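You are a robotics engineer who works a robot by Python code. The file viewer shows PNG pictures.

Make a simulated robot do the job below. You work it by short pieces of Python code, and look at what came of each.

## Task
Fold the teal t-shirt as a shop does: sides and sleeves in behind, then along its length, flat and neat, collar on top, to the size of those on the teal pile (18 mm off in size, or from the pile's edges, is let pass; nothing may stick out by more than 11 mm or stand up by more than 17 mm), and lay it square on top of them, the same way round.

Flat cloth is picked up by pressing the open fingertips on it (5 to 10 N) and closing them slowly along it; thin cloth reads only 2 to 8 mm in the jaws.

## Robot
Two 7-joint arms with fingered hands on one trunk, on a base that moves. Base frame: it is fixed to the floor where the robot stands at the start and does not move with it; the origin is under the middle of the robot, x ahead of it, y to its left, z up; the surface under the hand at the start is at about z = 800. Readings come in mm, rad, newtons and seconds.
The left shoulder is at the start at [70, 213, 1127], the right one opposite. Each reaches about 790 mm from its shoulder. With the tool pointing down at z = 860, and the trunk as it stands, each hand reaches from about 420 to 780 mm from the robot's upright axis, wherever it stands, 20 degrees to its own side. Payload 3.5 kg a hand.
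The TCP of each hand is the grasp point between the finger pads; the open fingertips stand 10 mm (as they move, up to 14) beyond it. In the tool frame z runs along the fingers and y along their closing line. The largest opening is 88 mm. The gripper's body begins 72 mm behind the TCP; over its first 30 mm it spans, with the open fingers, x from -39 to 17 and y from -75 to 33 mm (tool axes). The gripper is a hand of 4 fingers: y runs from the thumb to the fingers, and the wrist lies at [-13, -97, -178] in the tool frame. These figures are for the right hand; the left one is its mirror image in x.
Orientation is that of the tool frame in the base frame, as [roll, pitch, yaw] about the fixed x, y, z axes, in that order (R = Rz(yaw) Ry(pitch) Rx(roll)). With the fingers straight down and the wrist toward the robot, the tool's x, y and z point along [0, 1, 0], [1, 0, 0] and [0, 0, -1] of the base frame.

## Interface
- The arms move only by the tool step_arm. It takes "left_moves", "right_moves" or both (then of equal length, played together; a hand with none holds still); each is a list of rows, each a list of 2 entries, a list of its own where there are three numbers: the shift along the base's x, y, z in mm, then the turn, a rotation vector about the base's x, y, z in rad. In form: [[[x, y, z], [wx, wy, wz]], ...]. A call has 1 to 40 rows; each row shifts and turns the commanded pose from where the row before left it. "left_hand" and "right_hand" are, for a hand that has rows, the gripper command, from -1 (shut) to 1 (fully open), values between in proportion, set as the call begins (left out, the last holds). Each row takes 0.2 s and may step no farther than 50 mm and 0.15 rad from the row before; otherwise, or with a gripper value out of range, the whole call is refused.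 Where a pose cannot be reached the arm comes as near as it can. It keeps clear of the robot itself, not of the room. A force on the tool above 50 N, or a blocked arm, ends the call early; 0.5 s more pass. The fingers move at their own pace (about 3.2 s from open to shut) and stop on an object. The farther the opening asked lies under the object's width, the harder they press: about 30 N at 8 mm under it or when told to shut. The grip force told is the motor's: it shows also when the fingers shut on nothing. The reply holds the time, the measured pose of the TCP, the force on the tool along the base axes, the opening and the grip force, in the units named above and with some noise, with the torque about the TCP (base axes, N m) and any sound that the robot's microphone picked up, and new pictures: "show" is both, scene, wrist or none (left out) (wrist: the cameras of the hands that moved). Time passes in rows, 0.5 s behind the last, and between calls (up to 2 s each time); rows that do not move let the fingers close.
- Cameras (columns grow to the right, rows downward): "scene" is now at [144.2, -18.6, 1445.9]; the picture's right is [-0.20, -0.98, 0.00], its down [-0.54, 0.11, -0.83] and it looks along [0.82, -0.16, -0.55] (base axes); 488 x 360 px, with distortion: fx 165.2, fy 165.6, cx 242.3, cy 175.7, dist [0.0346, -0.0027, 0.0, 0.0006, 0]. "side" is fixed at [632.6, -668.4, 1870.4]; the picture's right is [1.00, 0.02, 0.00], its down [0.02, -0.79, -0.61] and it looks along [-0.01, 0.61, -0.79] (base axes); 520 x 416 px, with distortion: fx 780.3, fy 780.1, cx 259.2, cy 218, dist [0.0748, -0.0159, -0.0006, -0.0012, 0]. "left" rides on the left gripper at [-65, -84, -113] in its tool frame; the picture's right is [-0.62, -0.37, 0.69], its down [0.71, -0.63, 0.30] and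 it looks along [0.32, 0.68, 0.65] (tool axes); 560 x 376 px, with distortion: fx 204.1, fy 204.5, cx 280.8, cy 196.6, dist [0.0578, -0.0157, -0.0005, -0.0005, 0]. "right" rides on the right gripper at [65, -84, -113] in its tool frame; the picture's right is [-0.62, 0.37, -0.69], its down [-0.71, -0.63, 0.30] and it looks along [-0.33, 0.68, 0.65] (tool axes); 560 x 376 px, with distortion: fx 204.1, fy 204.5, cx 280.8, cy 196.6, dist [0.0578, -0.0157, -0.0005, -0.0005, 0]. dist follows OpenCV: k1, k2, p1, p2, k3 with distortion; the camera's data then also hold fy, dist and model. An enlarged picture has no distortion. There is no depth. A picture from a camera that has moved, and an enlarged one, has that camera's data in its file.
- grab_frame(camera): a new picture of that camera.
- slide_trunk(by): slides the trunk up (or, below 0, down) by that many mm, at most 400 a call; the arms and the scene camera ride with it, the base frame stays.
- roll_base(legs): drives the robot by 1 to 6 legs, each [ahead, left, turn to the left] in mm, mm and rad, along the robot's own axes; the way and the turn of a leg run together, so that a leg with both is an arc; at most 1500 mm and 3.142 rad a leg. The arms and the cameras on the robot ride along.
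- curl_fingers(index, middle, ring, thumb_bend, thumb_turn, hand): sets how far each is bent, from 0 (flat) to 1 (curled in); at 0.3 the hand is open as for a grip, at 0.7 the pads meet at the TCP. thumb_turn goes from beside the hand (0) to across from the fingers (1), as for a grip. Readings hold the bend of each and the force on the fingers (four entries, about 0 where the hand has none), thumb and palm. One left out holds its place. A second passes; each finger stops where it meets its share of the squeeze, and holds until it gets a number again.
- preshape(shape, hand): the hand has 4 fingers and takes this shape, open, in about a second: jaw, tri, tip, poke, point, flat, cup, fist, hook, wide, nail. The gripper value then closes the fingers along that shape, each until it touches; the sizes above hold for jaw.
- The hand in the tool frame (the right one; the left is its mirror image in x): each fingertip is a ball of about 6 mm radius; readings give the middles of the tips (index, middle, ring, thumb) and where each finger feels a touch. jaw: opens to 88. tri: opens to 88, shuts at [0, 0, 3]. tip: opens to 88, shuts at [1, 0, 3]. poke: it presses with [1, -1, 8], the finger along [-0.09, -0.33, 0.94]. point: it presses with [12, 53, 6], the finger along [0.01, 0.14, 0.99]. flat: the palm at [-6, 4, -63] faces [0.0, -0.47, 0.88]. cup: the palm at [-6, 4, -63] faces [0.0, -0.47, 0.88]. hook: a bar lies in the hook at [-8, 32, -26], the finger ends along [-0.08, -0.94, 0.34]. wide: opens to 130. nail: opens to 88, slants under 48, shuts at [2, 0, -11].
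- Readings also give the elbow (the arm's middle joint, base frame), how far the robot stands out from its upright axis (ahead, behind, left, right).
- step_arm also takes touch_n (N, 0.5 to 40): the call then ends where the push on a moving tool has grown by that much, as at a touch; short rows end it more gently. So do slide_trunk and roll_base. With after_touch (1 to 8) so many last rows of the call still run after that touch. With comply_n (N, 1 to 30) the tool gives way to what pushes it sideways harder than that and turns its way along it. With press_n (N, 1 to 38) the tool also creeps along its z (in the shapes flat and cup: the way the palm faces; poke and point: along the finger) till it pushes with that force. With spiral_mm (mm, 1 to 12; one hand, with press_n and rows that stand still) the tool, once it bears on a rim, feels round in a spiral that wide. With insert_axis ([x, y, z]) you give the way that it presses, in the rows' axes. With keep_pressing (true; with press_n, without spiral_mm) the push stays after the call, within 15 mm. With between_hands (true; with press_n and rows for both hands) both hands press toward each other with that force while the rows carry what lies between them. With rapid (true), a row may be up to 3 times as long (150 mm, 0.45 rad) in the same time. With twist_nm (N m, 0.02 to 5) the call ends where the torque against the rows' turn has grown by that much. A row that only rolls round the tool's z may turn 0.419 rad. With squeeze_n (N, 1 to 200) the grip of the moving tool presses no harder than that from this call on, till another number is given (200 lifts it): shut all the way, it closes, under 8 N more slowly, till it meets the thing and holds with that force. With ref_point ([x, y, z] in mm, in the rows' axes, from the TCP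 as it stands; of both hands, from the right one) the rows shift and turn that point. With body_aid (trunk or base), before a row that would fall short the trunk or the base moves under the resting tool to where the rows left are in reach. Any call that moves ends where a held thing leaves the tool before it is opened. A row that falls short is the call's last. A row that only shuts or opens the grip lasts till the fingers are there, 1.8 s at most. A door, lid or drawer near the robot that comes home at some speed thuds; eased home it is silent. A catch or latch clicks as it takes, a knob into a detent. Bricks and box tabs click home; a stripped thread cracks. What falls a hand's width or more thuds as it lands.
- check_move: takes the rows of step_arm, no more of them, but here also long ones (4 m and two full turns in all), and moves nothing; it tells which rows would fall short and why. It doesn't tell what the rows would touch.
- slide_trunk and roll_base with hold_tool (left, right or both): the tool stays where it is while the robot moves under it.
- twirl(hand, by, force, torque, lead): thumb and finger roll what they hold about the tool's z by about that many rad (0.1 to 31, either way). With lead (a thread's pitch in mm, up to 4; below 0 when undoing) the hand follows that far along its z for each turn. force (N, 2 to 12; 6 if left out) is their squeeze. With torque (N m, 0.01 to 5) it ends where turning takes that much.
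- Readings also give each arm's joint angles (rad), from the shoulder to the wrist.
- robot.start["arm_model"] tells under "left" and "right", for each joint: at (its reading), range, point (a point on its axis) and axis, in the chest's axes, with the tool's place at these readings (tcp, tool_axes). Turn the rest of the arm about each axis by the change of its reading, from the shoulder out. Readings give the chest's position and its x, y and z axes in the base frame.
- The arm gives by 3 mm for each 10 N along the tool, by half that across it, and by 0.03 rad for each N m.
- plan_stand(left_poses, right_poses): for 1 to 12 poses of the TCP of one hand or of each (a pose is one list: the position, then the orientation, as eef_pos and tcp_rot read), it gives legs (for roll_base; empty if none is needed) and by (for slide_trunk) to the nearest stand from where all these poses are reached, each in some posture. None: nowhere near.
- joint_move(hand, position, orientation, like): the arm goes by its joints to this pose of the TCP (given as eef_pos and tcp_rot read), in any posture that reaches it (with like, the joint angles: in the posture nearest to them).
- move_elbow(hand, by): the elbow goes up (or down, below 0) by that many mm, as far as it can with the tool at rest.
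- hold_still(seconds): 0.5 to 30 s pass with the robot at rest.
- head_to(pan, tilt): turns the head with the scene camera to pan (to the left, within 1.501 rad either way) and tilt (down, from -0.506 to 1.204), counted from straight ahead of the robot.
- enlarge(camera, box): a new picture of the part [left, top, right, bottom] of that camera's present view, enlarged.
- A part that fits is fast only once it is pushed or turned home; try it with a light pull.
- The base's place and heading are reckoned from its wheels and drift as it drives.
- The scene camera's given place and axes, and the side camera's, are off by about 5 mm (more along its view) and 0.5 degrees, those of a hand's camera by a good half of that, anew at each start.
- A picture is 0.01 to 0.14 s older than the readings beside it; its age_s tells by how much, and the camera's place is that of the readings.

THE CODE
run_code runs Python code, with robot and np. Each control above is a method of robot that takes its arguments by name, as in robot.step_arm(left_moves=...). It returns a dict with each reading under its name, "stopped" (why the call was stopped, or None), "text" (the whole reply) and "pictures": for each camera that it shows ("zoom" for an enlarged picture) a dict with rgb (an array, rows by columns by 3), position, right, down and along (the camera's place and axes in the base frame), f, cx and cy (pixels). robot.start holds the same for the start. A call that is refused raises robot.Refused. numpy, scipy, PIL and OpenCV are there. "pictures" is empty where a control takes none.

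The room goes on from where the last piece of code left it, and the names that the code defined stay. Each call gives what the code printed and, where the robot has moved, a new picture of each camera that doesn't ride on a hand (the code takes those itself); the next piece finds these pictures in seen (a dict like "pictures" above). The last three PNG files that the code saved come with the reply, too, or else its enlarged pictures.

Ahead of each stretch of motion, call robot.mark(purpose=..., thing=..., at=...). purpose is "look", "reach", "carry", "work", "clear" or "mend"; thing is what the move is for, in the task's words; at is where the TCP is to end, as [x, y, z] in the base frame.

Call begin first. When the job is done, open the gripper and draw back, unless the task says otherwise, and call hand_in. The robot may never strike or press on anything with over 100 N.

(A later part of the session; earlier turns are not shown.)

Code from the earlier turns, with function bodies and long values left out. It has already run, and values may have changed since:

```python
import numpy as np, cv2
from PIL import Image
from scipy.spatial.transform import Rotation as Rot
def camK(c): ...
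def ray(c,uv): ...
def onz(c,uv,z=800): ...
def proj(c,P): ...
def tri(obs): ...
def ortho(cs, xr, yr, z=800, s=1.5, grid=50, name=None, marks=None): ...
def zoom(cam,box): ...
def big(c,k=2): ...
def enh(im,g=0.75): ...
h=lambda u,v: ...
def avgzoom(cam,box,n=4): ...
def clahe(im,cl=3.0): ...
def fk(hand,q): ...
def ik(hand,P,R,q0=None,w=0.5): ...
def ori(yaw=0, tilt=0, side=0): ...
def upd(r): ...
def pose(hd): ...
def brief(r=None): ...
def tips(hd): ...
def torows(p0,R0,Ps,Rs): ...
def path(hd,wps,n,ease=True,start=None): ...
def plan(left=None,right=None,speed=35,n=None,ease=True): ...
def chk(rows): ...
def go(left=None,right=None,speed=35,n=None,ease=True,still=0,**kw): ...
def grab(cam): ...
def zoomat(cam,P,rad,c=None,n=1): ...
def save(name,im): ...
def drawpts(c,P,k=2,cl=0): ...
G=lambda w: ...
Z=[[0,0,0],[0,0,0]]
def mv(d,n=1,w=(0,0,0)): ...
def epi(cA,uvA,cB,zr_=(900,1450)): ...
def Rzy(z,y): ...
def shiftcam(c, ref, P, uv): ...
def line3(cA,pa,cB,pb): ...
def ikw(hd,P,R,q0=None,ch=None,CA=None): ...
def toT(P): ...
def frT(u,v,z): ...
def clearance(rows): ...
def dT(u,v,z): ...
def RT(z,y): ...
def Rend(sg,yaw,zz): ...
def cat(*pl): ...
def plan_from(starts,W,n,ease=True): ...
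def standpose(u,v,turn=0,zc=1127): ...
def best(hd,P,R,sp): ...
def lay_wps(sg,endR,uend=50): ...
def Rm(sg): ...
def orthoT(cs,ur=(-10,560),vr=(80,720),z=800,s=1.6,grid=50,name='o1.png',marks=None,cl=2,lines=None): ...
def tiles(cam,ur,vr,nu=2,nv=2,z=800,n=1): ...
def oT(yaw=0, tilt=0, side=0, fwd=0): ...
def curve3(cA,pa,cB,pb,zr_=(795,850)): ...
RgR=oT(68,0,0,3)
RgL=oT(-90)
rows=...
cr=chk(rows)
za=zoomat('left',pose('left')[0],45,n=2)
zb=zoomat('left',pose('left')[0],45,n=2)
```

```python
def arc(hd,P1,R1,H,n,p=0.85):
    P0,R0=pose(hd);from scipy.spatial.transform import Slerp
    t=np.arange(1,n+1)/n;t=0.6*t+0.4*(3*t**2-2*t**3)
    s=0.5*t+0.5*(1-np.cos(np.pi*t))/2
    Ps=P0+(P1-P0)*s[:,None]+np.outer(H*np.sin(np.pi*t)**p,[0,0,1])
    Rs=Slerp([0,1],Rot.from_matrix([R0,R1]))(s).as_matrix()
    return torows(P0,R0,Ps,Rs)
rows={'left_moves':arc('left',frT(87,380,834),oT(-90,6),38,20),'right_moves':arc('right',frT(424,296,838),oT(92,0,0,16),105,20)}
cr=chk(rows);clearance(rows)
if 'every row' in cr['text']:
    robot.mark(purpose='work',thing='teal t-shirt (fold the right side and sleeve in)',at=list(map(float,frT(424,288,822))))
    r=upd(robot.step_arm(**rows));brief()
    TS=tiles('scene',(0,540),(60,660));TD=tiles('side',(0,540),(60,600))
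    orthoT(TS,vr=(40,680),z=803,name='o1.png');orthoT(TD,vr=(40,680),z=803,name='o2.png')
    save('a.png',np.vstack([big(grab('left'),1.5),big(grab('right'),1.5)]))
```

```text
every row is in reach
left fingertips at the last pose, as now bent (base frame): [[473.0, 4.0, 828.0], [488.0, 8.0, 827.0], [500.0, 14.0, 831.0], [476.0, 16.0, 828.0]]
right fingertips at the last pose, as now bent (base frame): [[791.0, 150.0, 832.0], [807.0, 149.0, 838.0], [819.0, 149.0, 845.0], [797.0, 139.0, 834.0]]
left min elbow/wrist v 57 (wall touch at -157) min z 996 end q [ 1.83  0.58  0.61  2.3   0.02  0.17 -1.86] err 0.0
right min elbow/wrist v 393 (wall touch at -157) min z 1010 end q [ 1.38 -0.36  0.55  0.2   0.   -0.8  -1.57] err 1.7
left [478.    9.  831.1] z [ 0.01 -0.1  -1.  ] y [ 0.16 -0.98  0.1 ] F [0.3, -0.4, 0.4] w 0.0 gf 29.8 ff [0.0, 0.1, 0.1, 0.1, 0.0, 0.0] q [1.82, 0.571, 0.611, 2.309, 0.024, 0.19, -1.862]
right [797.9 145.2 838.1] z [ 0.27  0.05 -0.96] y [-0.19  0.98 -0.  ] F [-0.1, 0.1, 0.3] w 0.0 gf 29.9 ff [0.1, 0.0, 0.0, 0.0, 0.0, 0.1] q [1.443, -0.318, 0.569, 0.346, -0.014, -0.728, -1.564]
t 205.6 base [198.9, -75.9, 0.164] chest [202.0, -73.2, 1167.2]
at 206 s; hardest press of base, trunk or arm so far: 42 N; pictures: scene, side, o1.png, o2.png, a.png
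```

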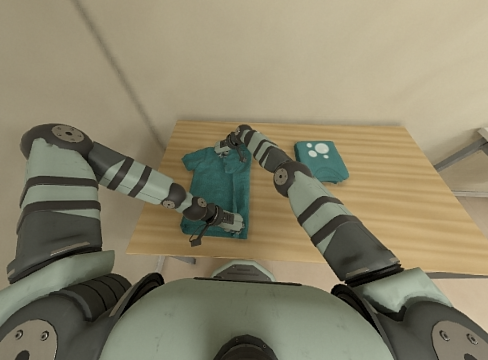

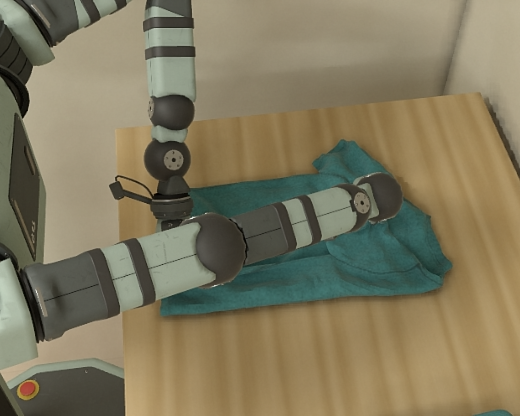

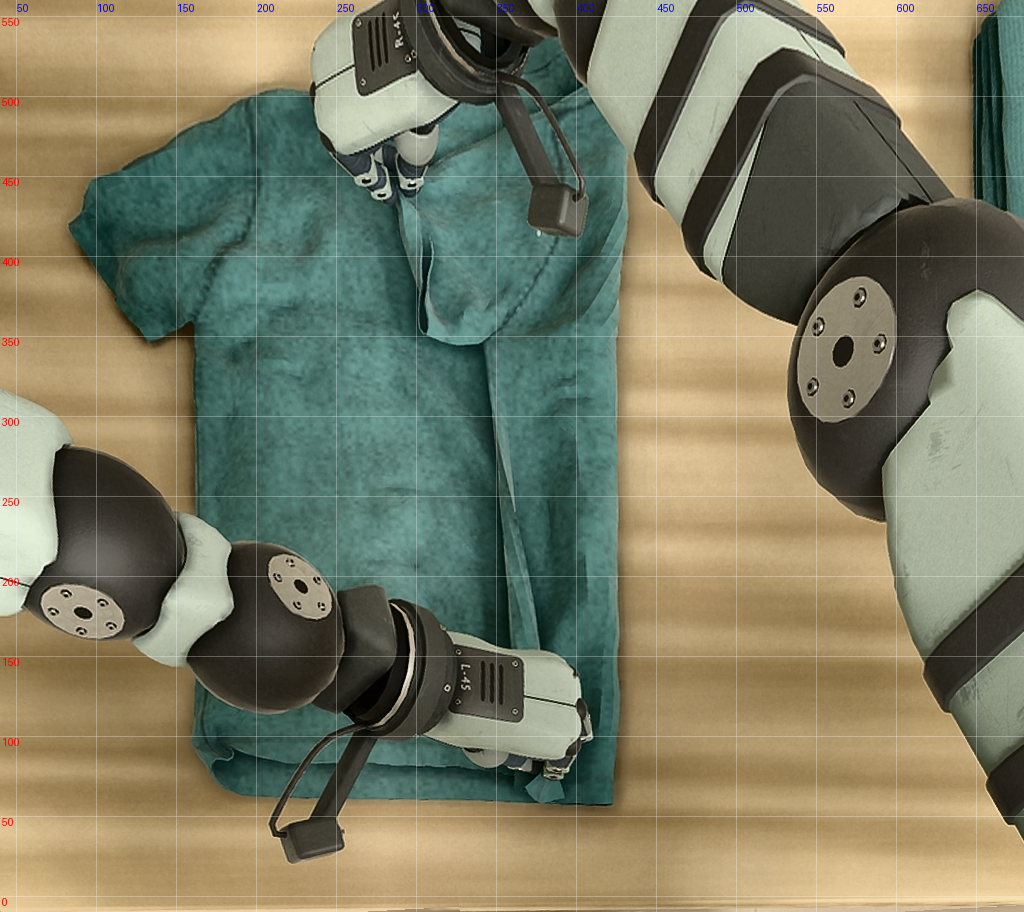

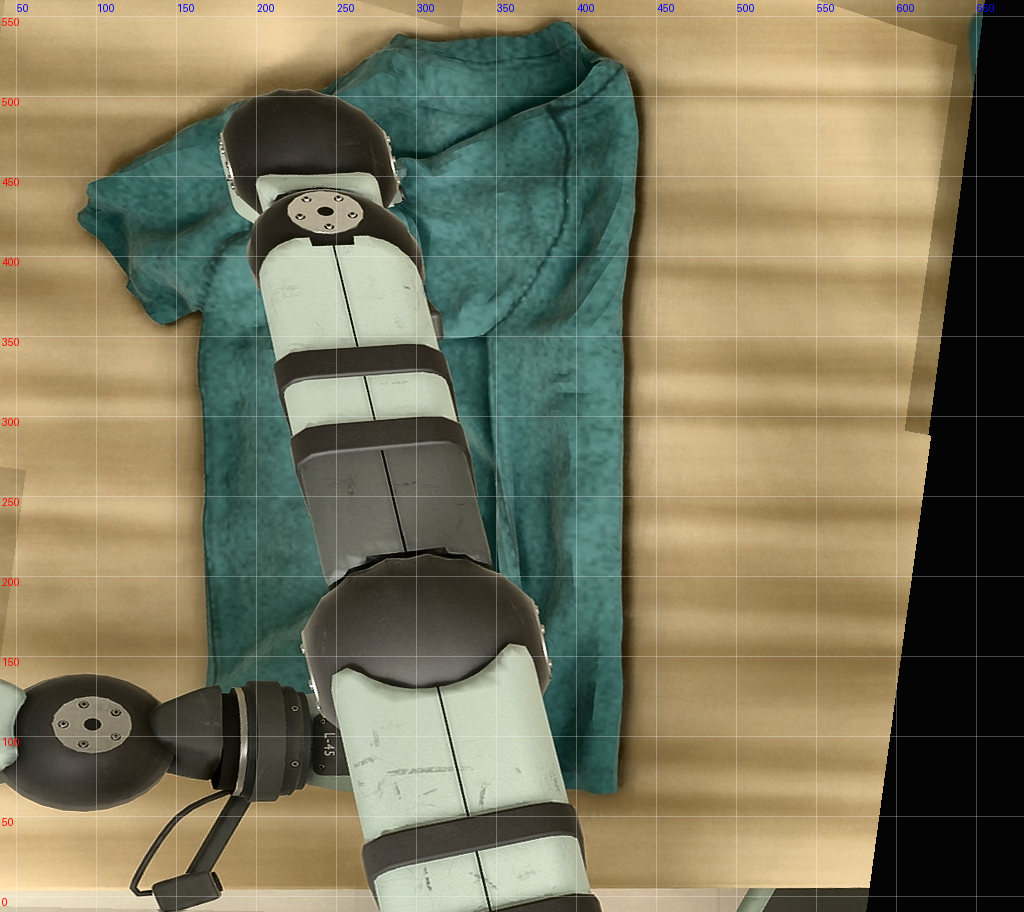

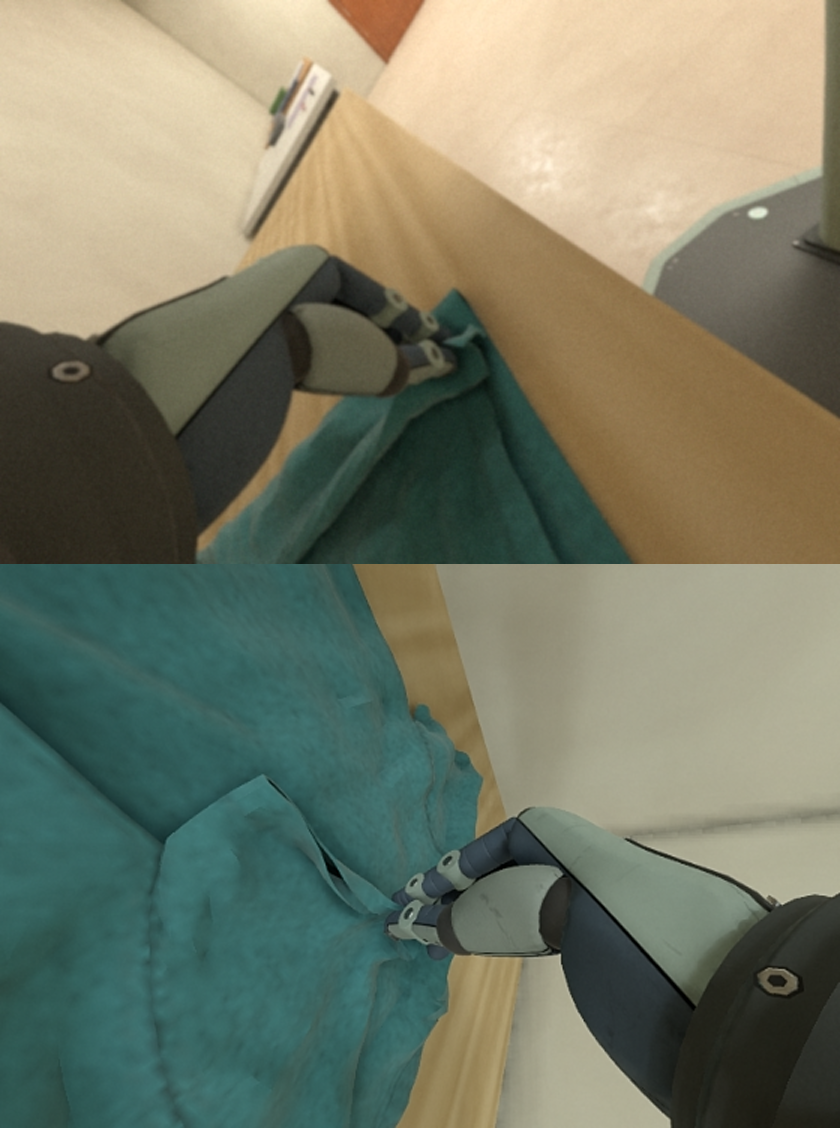

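```python
rows=plan(left=[(frT(87,379,823),None)],right=[(frT(425,293,821),oT(92,0,0,18))],n=3);chk(rows)
r=upd(robot.step_arm(**rows))
robot.mark(purpose='clear',thing='teal t-shirt',at=list(map(float,frT(400,300,880))))
r=upd(robot.step_arm(left_moves=mv(dT(0,-9,0),3)+mv(dT(0,-5,8),1)+mv(dT(4,-6,32),2),right_moves=mv(dT(0,-7,0),3)+mv(dT(-1,-3,8),1)+mv(dT(-10,-2,32),2),left_hand=G(24),right_hand=G(24)));brief()
TS=tiles('scene',(0,540),(60,660));TD=tiles('side',(0,540),(60,600))
orthoT(TS,vr=(40,680),z=803,name='o1.png');orthoT(TD,vr=(40,680),z=803,name='o2.png')
save('a.png',np.vstack([big(grab('left'),1.5),big(grab('right'),1.5)]))
```

```text
every row is in reach
left fingertips at the last pose, as now bent (base frame): [[472.0, 3.0, 819.0], [488.0, 9.0, 819.0], [500.0, 15.0, 823.0], [476.0, 14.0, 820.0]]
right fingertips at the last pose, as now bent (base frame): [[792.0, 153.0, 815.0], [807.0, 151.0, 821.0], [818.0, 152.0, 829.0], [797.0, 143.0, 817.0]]
left [476.6  15.5 822.8] z [ 0.01 -0.11 -0.99] y [ 0.16 -0.98  0.11] F [-0.2, -0.4, 0.3] w 27.3 gf 0.0 ff [0.0, 0.0, 0.1, 0.0, 0.0, 0.0] q [1.796, 0.593, 0.588, 2.293, 0.002, 0.176, -1.911]
right [795.8 150.1 821.8] z [ 0.3   0.05 -0.95] y [-0.2   0.98 -0.01] F [-0.2, 0.1, 0.3] w 25.5 gf 0.0 ff [0.0, 0.0, 0.0, 0.0, 0.0, 0.0] q [1.323, -0.38, 0.511, 0.15, -0.023, -0.773, -1.573]
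t 208.1 base [198.9, -75.9, 0.164] chest [202.0, -72.9, 1167.2]
at 208 s; hardest press of base, trunk or arm so far: 42 N; pictures: scene, side, o1.png, o2.png, a.png
```

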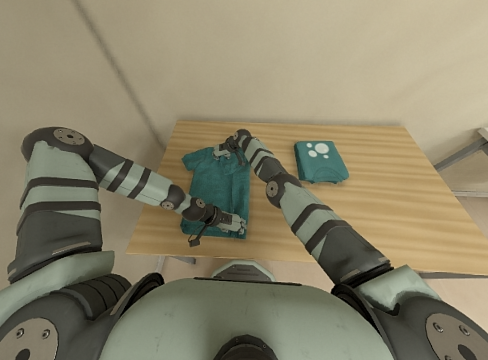

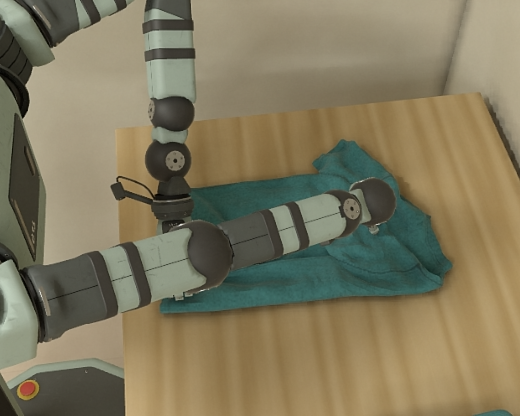

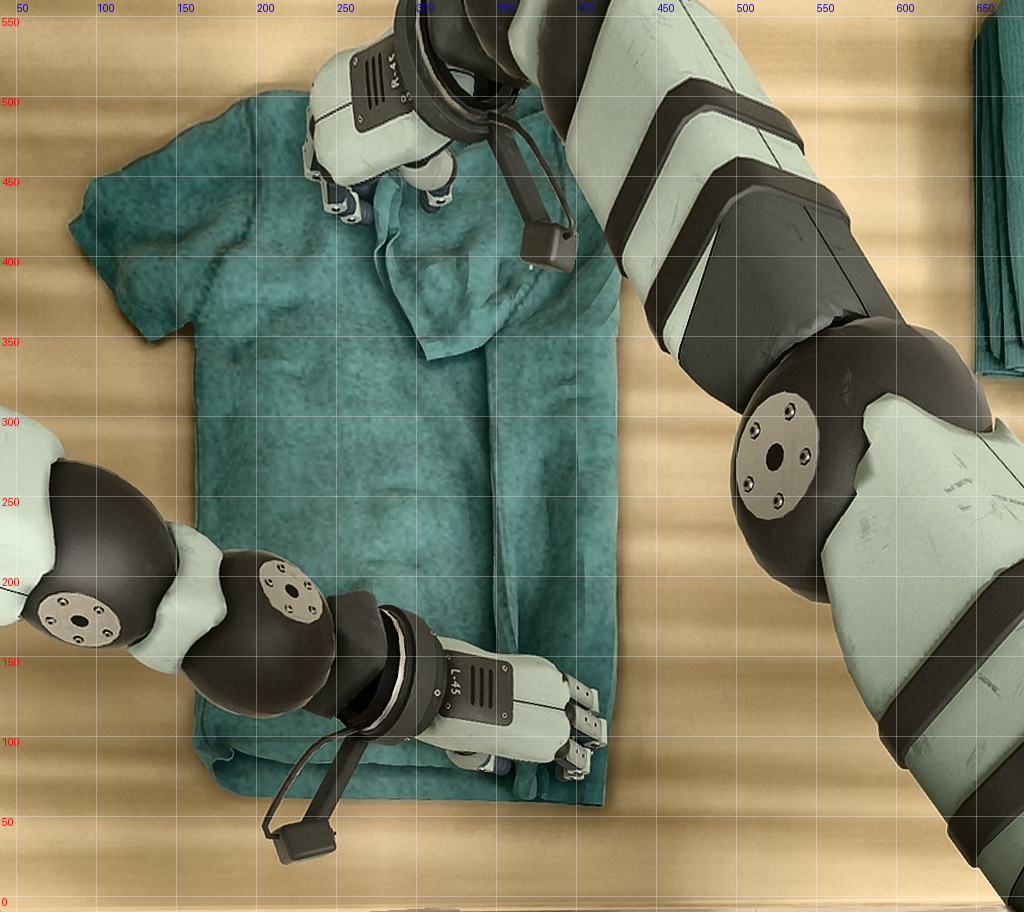

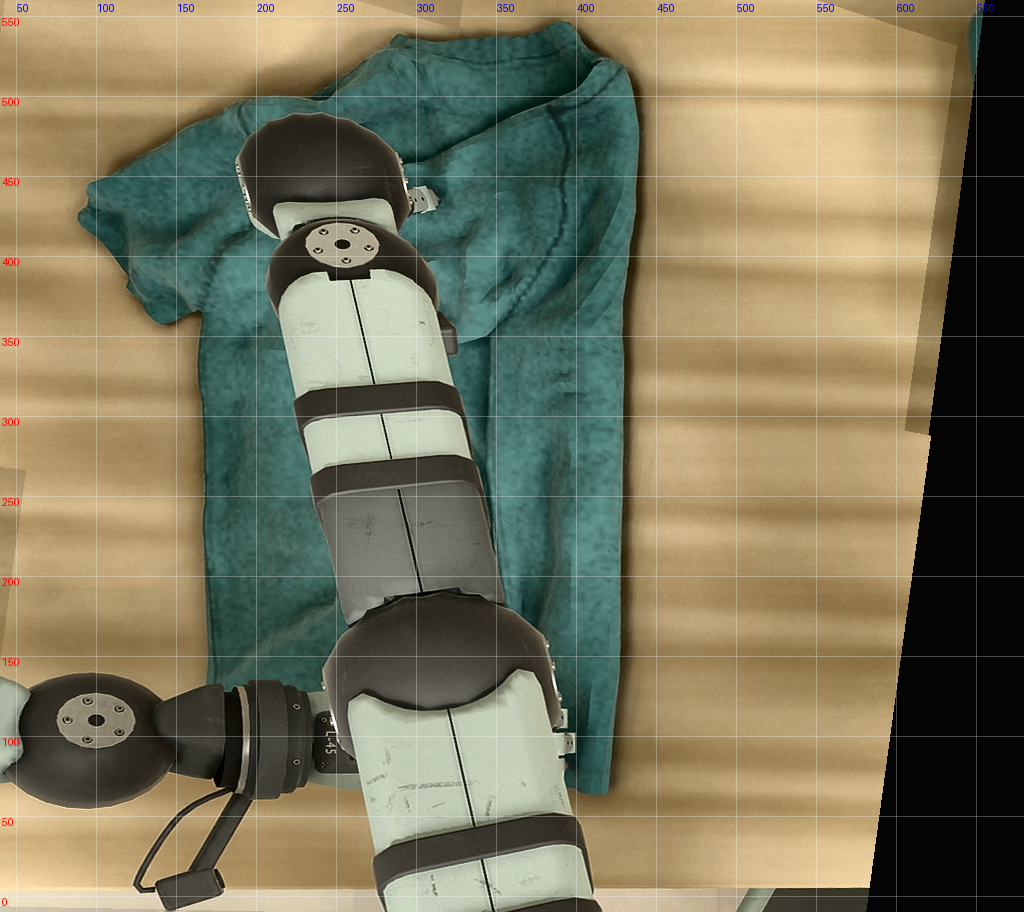

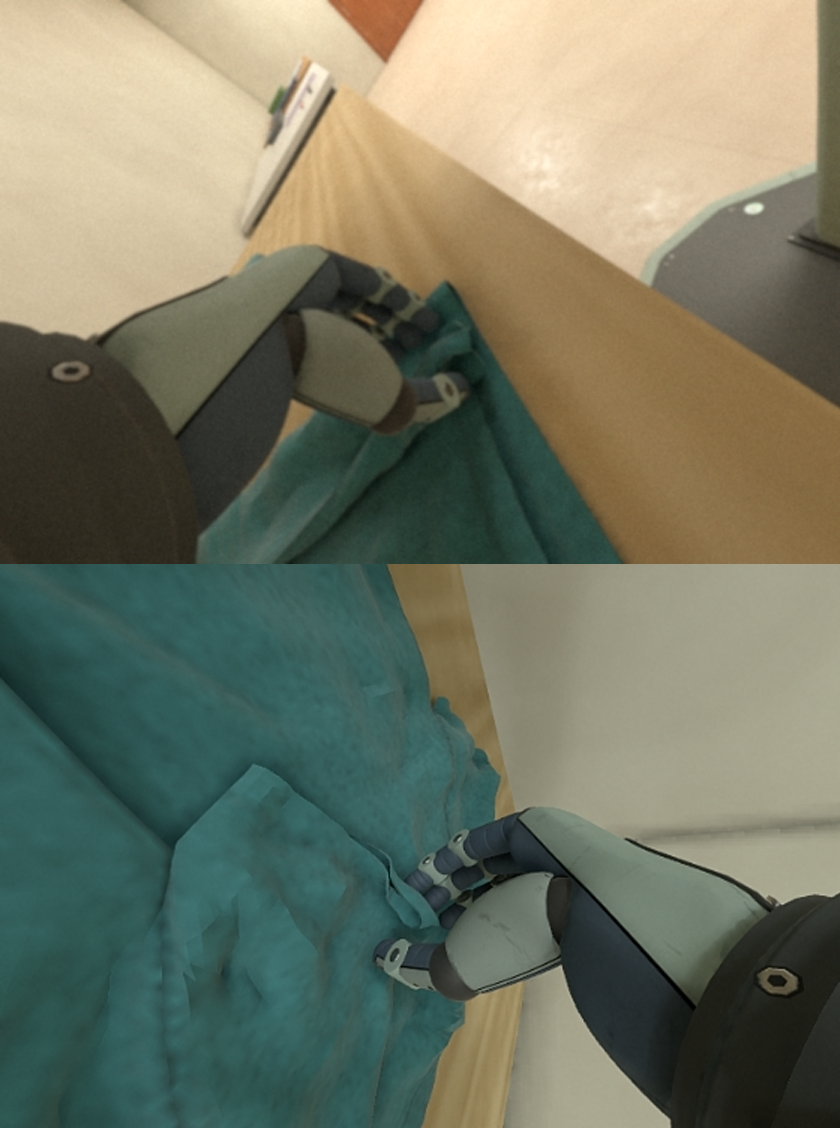

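```python
print(r['text']); print(mv(dT(0,-9,0),3)+mv(dT(0,-5,8),1)+mv(dT(4,-6,32),2))
```

```text
time_s: 208.1
left_eef_pos: [476.6, 15.5, 822.8]
left_tcp_rot: [3.035, 0.003, 0.159]
left_ft_force: [-0.2, -0.4, 0.3]
left_moment: [0.07, -0.02, -0.01]
left_gripper_width: 27.3
left_finger_force: 0.0
left_shape: jaw
left_bend: [0.58, 0.58, 0.59, 0.6, 1.0]
left_finger forces: [0.0, 0.0, 0.1, 0.0, 0.0, 0.0]
left_fingertips: [[-5.1, 18.2, 2.8], [9.2, 19.5, 3.2], [23.4, 19.5, -0.4], [0.8, -20.1, 2.8]]
left_joint angles: [1.796, 0.593, 0.588, 2.293, 0.002, 0.176, -1.911]
left_elbow: [457.0, 338.0, 1200.0]
right_eef_pos: [795.8, 150.1, 821.8]
right_tcp_rot: [-3.127, 0.312, -2.94]
right_ft_force: [-0.2, 0.1, 0.3]
right_moment: [-0.03, -0.01, -0.01]
right_gripper_width: 25.5
right_finger_force: 0.0
right_shape: jaw
right_bend: [0.57, 0.57, 0.59, 0.6, 1.0]
right_finger forces: [0.0, 0.0, 0.0, 0.0, 0.0, 0.0]
right_fingertips: [[5.1, 20.4, 2.8], [-9.0, 20.2, 3.5], [-23.1, 17.8, 0.9], [-0.1, -21.0, 2.0]]
right_joint angles: [1.323, -0.38, 0.511, 0.15, -0.023, -0.773, -1.573]
right_elbow: [533.2, -111.1, 1077.1]
right hand out of reach, approached as far as the arm can: row 2 (row 2: joint 2 at its end (1 is at the shoulder); short by 3.0 mm and 0.0 rad)
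left joints allow a turn about the tool's z of: [1.92, -0.873]
right joints allow a turn about the tool's z of: [0.0, 0.0]
trunk travel left (down, up): [-730.0, 110.0]
robot x, y, heading: [198.9, -75.9, 0.164]
stands out: [660.0, 260.0, 440.0, 280.0]
chest position: [202.0, -72.9, 1167.2]
chest axes: [[0.9867, 0.1624, -0.0036], [-0.1624, 0.9867, -0.0011], [0.0034, 0.0017, 1.0]]
head pan, tilt: [0.051, 1.002]
hardest press of base, trunk or arm so far: 42 N
stops so far: 1
[[[-0.4744742017634506, 2.962241420252734, 0.0], [0.0, 0.0, 0.0]], [[-0.4744742017634506, 2.962241420252734, 0.0], [0.0, 0.0, 0.0]], [[-0.4744742017634506, 2.962241420252734, 0.0], [0.0, 0.0, 0.0]], [[-0.7907903362724177, 4.937069033754557, 8.0], [0.0, 0.0, 0.0]], [[1.5003534117383723, 3.278557554761701, 16.0], [0.0, 0.0, 0.0]], [[1.5003534117383723, 3.278557554761701, 16.0], [0.0, 0.0, 0.0]]]
at 208 s; hardest press of base, trunk or arm so far: 42 N; pictures: none, as the robot has not moved
```

```python
pL,RL=pose('left');pR,RR=pose('right')
RgL=oT(-66,0,0,8);RgR=oT(88)
Lw=[(pL+dT(2,-6,35),None),(frT(170,260,900),oT(-80)),(frT(390,110,875),RgL),(frT(414,103,842),RgL)]
Rw=[(pR+dT(-8,4,35),None),(frT(300,370,905),oT(88,0,0,8)),(frT(130,300,900),RgR),(frT(104,190,865),RgR),(frT(104,170,838),RgR)]
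rows=plan(left=Lw,right=Rw,speed=30);cr=chk(rows);clearance(rows)
if 'every row' in cr['text']:
    robot.mark(purpose='reach',thing='teal t-shirt (left sleeve end and hem corner)',at=list(map(float,frT(414,103,813))))
    r=upd(robot.step_arm(**rows));brief();print(toT(tips('left')).round(1),toT(tips('right')).round(1))
    cL=grab('left');cR=grab('right')
    zl5=zoomat('left',frT(410,105,808),50,n=3);zr5=zoomat('right',frT(100,165,803),50,n=2)
    a=orthoT([cL,zl5],ur=(340,470),vr=(50,180),z=808,s=4,grid=10,name='t1.png',marks=list(toT(tips('left'))))
    a=orthoT([cR,zr5],ur=(40,170),vr=(110,240),z=802,s=4,grid=10,name='t2.png',marks=list(toT(tips('right'))))
    save('b.png',np.hstack([np.array(Image.open(f)) for f in ('t1.png','t2.png')]))
    TS=tiles('scene',(0,540),(60,660));TD=tiles('side',(0,540),(60,600))
    orthoT(TS,vr=(40,680),z=803,name='o1.png');orthoT(TD,vr=(40,680),z=803,name='o2.png')
```

```text
every row is in reach
left fingertips at the last pose, as now bent (base frame): [[763.0, 316.0, 840.0], [775.0, 323.0, 842.0], [786.0, 331.0, 847.0], [746.0, 351.0, 840.0]]
right fingertips at the last pose, as now bent (base frame): [[453.0, 238.0, 835.0], [467.0, 238.0, 835.0], [481.0, 240.0, 838.0], [463.0, 198.0, 837.0]]
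left min elbow/wrist v -21 (wall touch at -157) min z 1007 end q [ 1.66  0.67  0.63  0.93 -0.03 -0.77 -1.78] err 0.0
right min elbow/wrist v 370 (wall touch at -157) min z 934 end q [ 1.12 -0.37 -0.16  0.06 -1.21 -0.57 -0.23] err 186.8
left [757.7 335.6 842.6] z [ 0.14  0.03 -0.99] y [ 0.54 -0.84  0.05] F [0.0, -0.4, 0.8] w 25.7 gf 0.1 ff [0.0, 0.0, 0.1, 0.1, 0.0, 0.1] q [1.688, 0.674, 0.6, 0.951, -0.054, -0.756, -1.765]
right [462.  218.7 838.8] z [ 0.  0. -1.] y [-0.12  0.99  0.  ] F [-0.2, 0.0, 0.2] w 25.2 gf 0.1 ff [0.1, 0.0, 0.0, 0.0, 0.1, 0.1] q [1.717, -0.361, 1.045, 1.545, 0.4, 0.108, -1.175]
t 213.1 base [198.9, -75.9, 0.164] chest [201.6, -71.6, 1166.9]
[[417.5 120.1 839.5]
 [431.2 114.5 842.4]
 [443.8 109.7 847.1]
 [407.6  83.9 839.6]] [[100.  151.4 835.1]
 [113.6 152.2 834.8]
 [128.2 152.  837.5]
 [103.2 188.4 836.4]]
at 213 s; hardest press of base, trunk or arm so far: 42 N; pictures: scene, side, b.png, o1.png, o2.png
```

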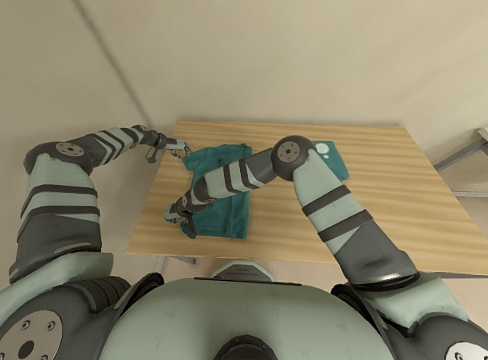

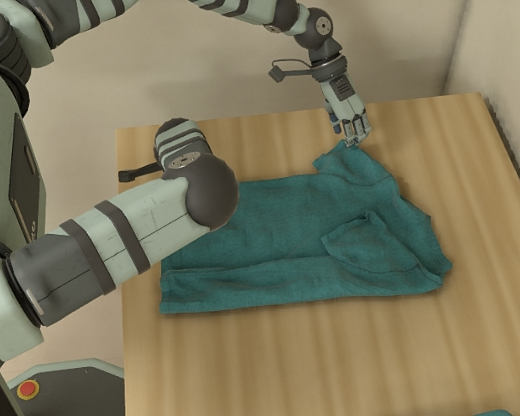

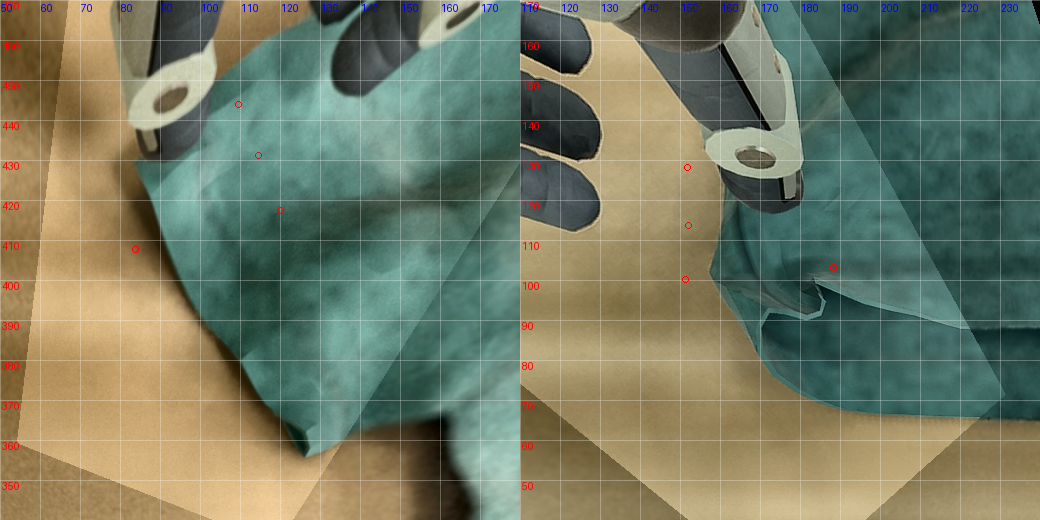

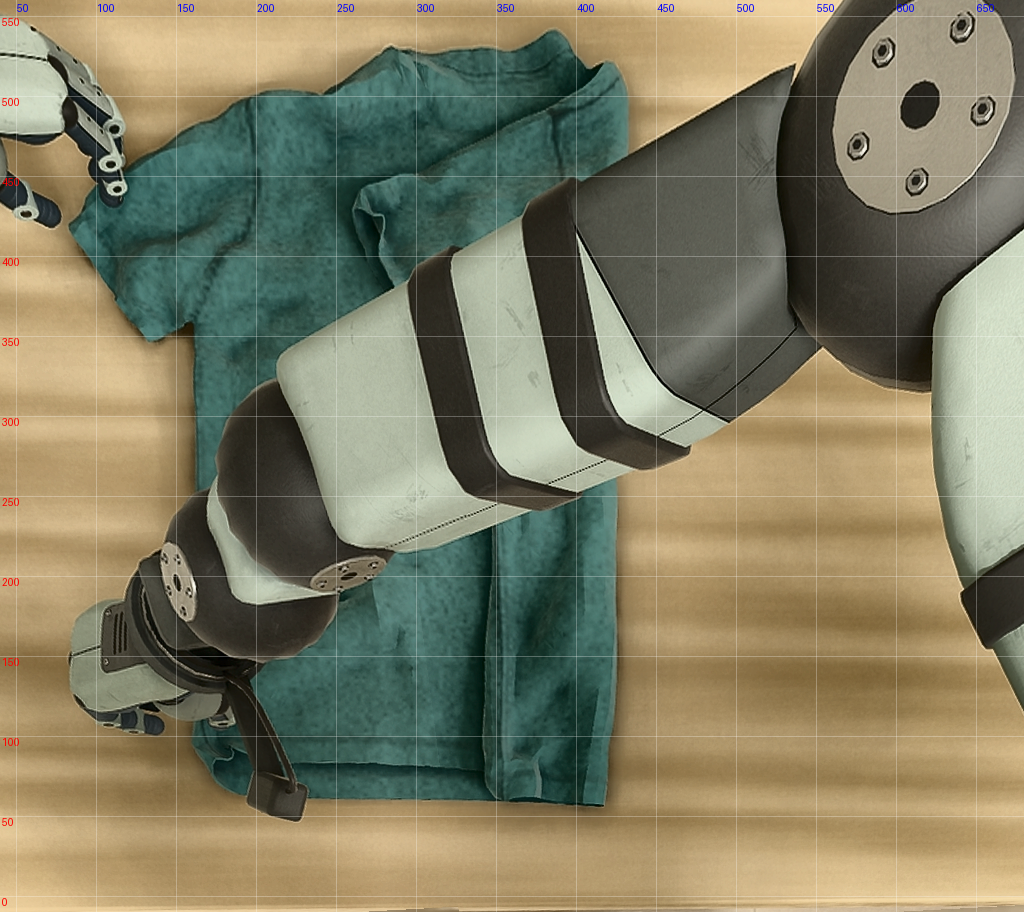

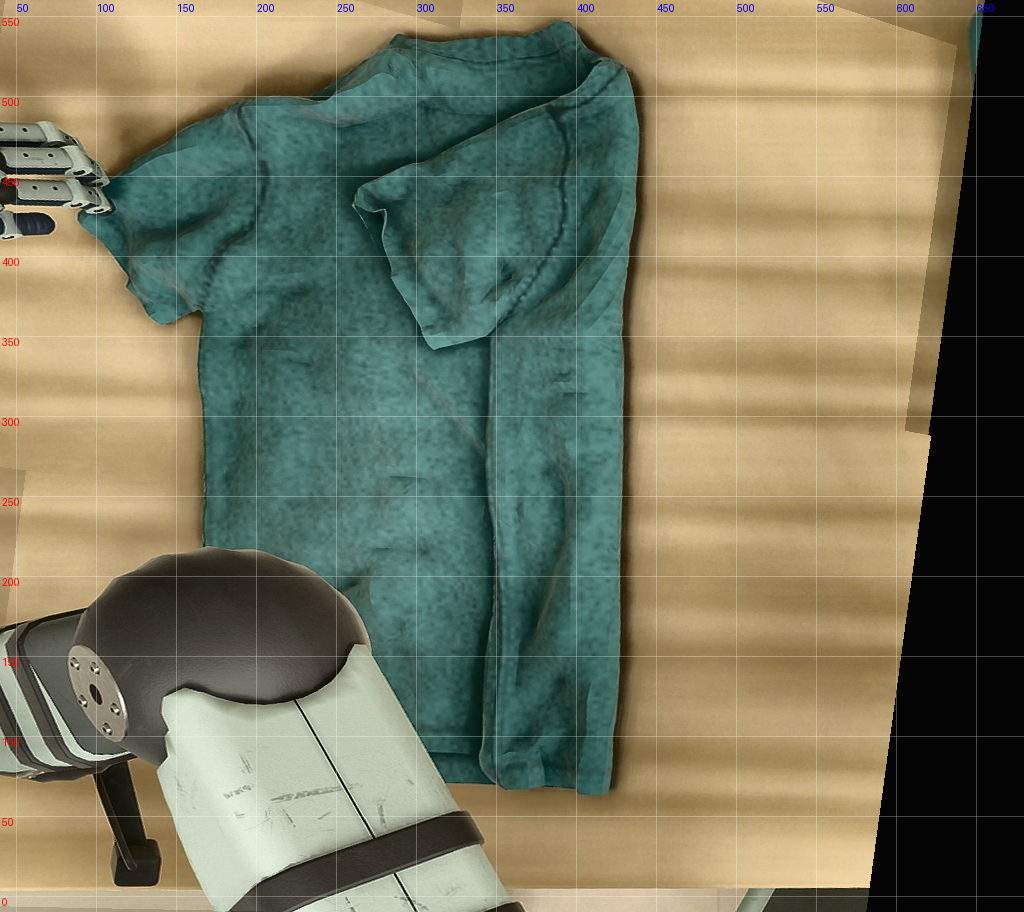

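```python
r=go(left=[(frT(415,101,820),RgL)],right=[(frT(109,168,814),RgR)],speed=8)
r=upd(robot.step_arm(left_moves=[Z]*6,right_moves=[Z]*6,press_n=6));brief()
za=zoomat('left',pose('left')[0],45,n=2);zb=zoomat('right',pose('right')[0],45,n=1);save('a.png',clahe(np.vstack([big(za,1.5),big(zb,1.5)]),2))
r=upd(robot.step_arm(left_moves=mv(dT(1,3,0),6)+[Z],right_moves=mv(dT(0,9,0),6)+[Z],press_n=6,left_hand=-1,right_hand=-1));brief()
za=zoomat('left',pose('left')[0],45,n=2);zb=zoomat('right',pose('right')[0],45,n=1);save('b.png',clahe(np.vstack([big(za,1.5),big(zb,1.5)]),2))
print(toT(pose('left')[0]),toT(pose('right')[0]))
```

```text
left [757.9 334.4 813.4] z [ 0.14  0.02 -0.99] y [ 0.54 -0.84  0.06] F [-1.8, -0.4, 7.5] w 26.5 gf 0.0 ff [0.0, 0.0, 0.0, 0.0, 6.0, 0.0] q [1.564, 0.646, 0.665, 0.843, -0.072, -0.771, -1.782]
right [465.5 220.8 809.3] z [ 0. -0. -1.] y [-0.12  0.99 -0.  ] F [0.1, -0.4, 4.2] w 25.7 gf 0.1 ff [0.1, 0.1, 0.1, 0.0, 0.0, 0.0] q [1.555, -0.344, 1.075, 1.449, 0.459, 0.133, -1.323]
t 216.5 base [198.8, -75.9, 0.166] chest [199.8, -72.9, 1167.4]
left [760.1 331.6 813.4] z [ 0.14  0.02 -0.99] y [ 0.54 -0.84  0.06] F [-0.1, -0.6, 5.7] w 0.0 gf 29.8 ff [0.0, 0.0, 0.0, 0.0, 1.0, 0.0] q [1.566, 0.642, 0.667, 0.846, -0.073, -0.766, -1.78]
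right [466.4 212.6 809.8] z [-0.  0. -1.] y [-0.12  0.99  0.  ] F [-0.6, -0.8, 5.7] w 0.0 gf 30.3 ff [0.0, 0.1, 0.0, 0.0, 0.1, 0.0] q [1.564, -0.316, 1.07, 1.491, 0.449, 0.147, -1.325]
t 218.4 base [198.8, -75.9, 0.166] chest [200.3, -72.9, 1167.3]
[416.63858089 105.62415877 813.4       ] [107.81433584 176.67537742 809.8       ]
at 219 s; hardest press of base, trunk or arm so far: 42 N; pictures: scene, side, a.png, b.png
```

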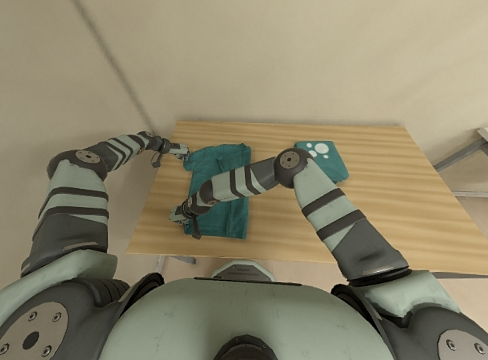

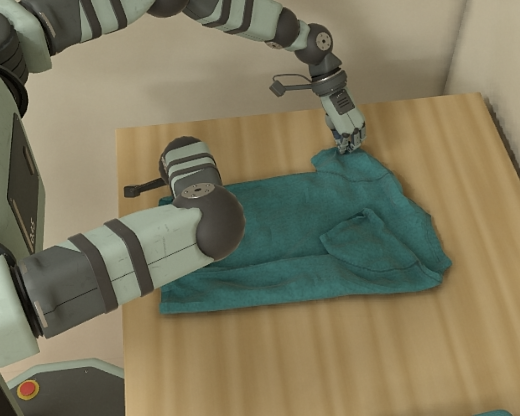

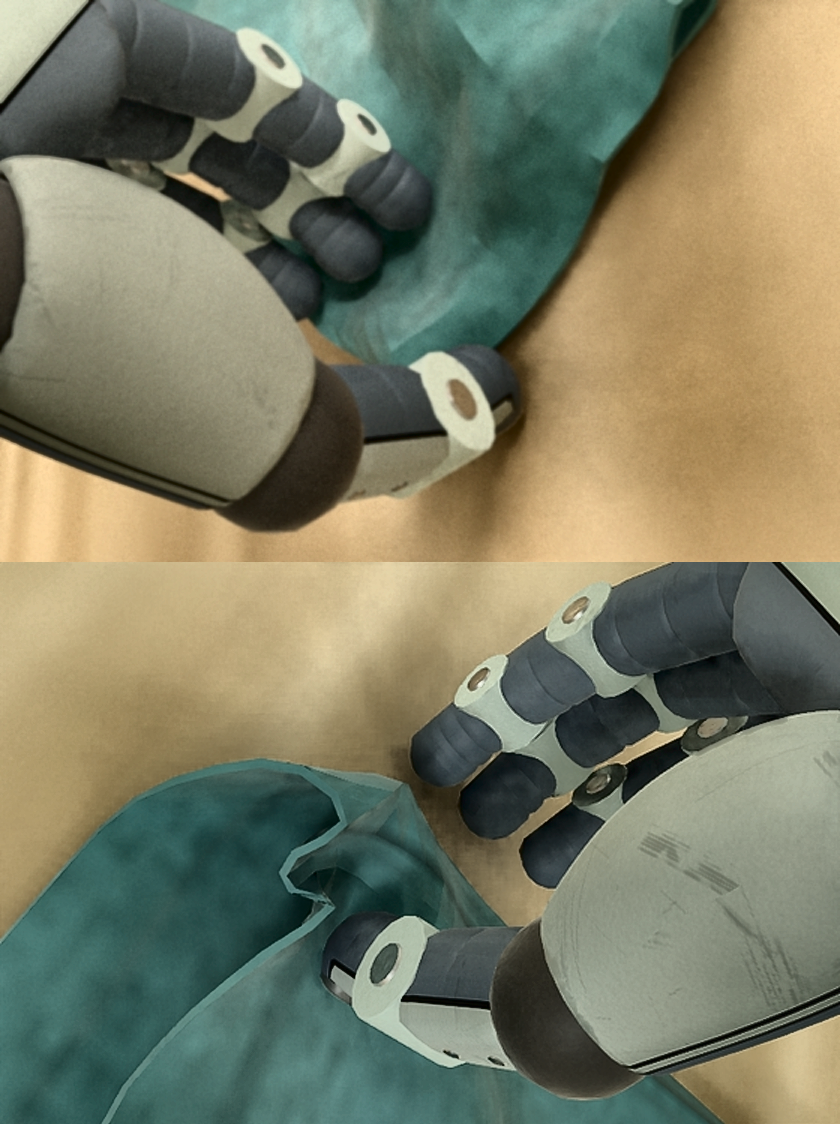

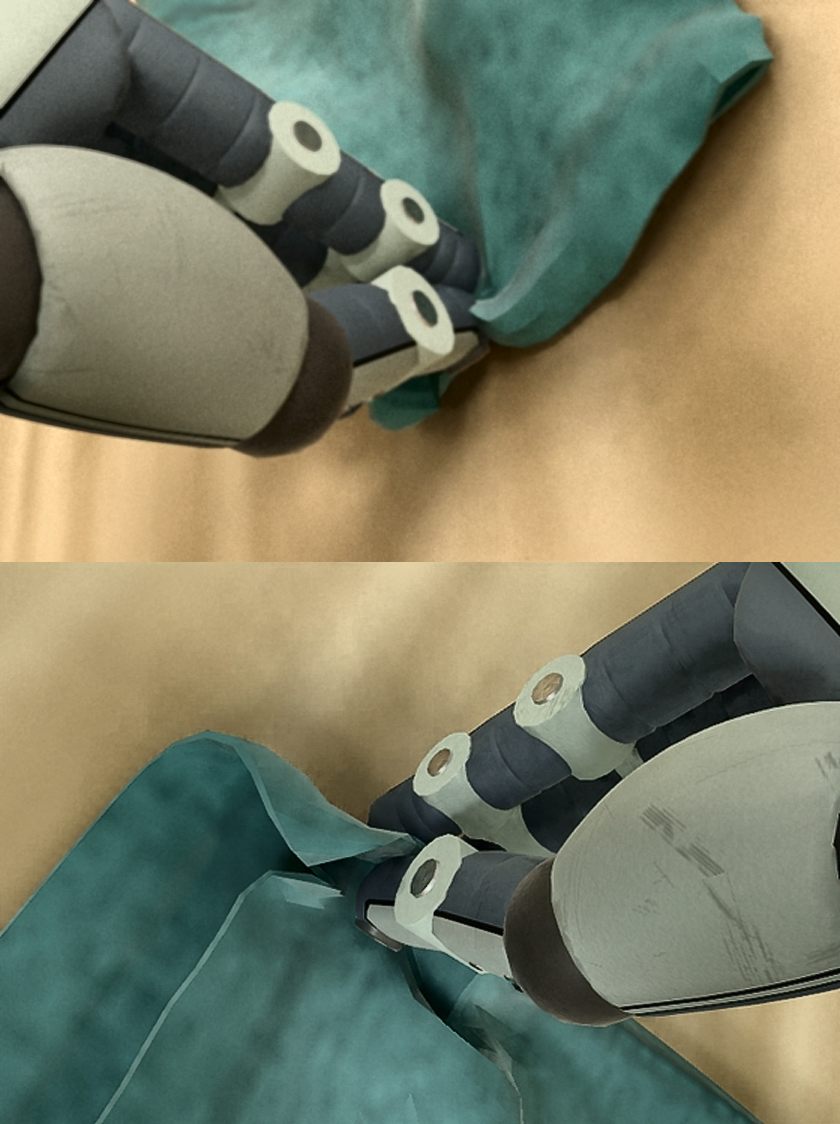

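```python
rows={'left_moves':arc('left',frT(420,356,850),oT(-95,0,0,12),92,20),'right_moves':arc('right',frT(106,261,828),oT(90,6),32,20)}
cr=chk(rows)
if 'every row' in cr['text']:
    robot.mark(purpose='work',thing='teal t-shirt (fold the left side and sleeve in)',at=list(map(float,frT(420,362,830))))
    r=upd(robot.step_arm(**rows));brief()
    TS=tiles('scene',(0,560),(160,520));TD=tiles('side',(0,560),(160,520))
    orthoT(TS,ur=(20,580),vr=(160,520),z=803,name='t1.png');orthoT(TD,ur=(20,580),vr=(160,520),z=803,name='t2.png')
    save('b.png',np.hstack([np.array(Image.open(f)) for f in ('t1.png','t2.png')]))
    save('a.png',np.vstack([big(grab('left'),1.5),big(grab('right'),1.5)]))
```

```text
every row is in reach
left fingertips at the last pose, as now bent (base frame): [[797.0, 84.0, 843.0], [811.0, 87.0, 846.0], [824.0, 89.0, 852.0], [802.0, 92.0, 844.0]]
right fingertips at the last pose, as now bent (base frame): [[472.0, 130.0, 823.0], [486.0, 130.0, 822.0], [501.0, 131.0, 826.0], [480.0, 121.0, 822.0]]
left [802.   85.2 847.1] z [ 0.2   0.03 -0.98] y [ 0.07 -1.   -0.01] F [-0.1, -0.2, 0.6] w 0.0 gf 13.5 ff [0.0, 0.1, 0.1, 0.0, 0.1, 0.0] q [1.688, 0.166, 0.6, 0.918, -0.056, -0.733, -1.798]
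right [477.5 128.3 825.7] z [-0.02  0.1  -0.99] y [-0.16  0.98  0.1 ] F [-0.1, 0.1, 0.4] w 0.0 gf 29.7 ff [0.0, 0.0, 0.0, 0.0, 0.0, 0.0] q [1.606, 0.026, 1.025, 1.88, 0.284, 0.26, -1.48]
t 223.8 base [198.9, -75.9, 0.164] chest [202.1, -73.4, 1166.0]
at 224 s; hardest press of base, trunk or arm so far: 42 N; pictures: scene, side, t2.png, b.png, a.png
```

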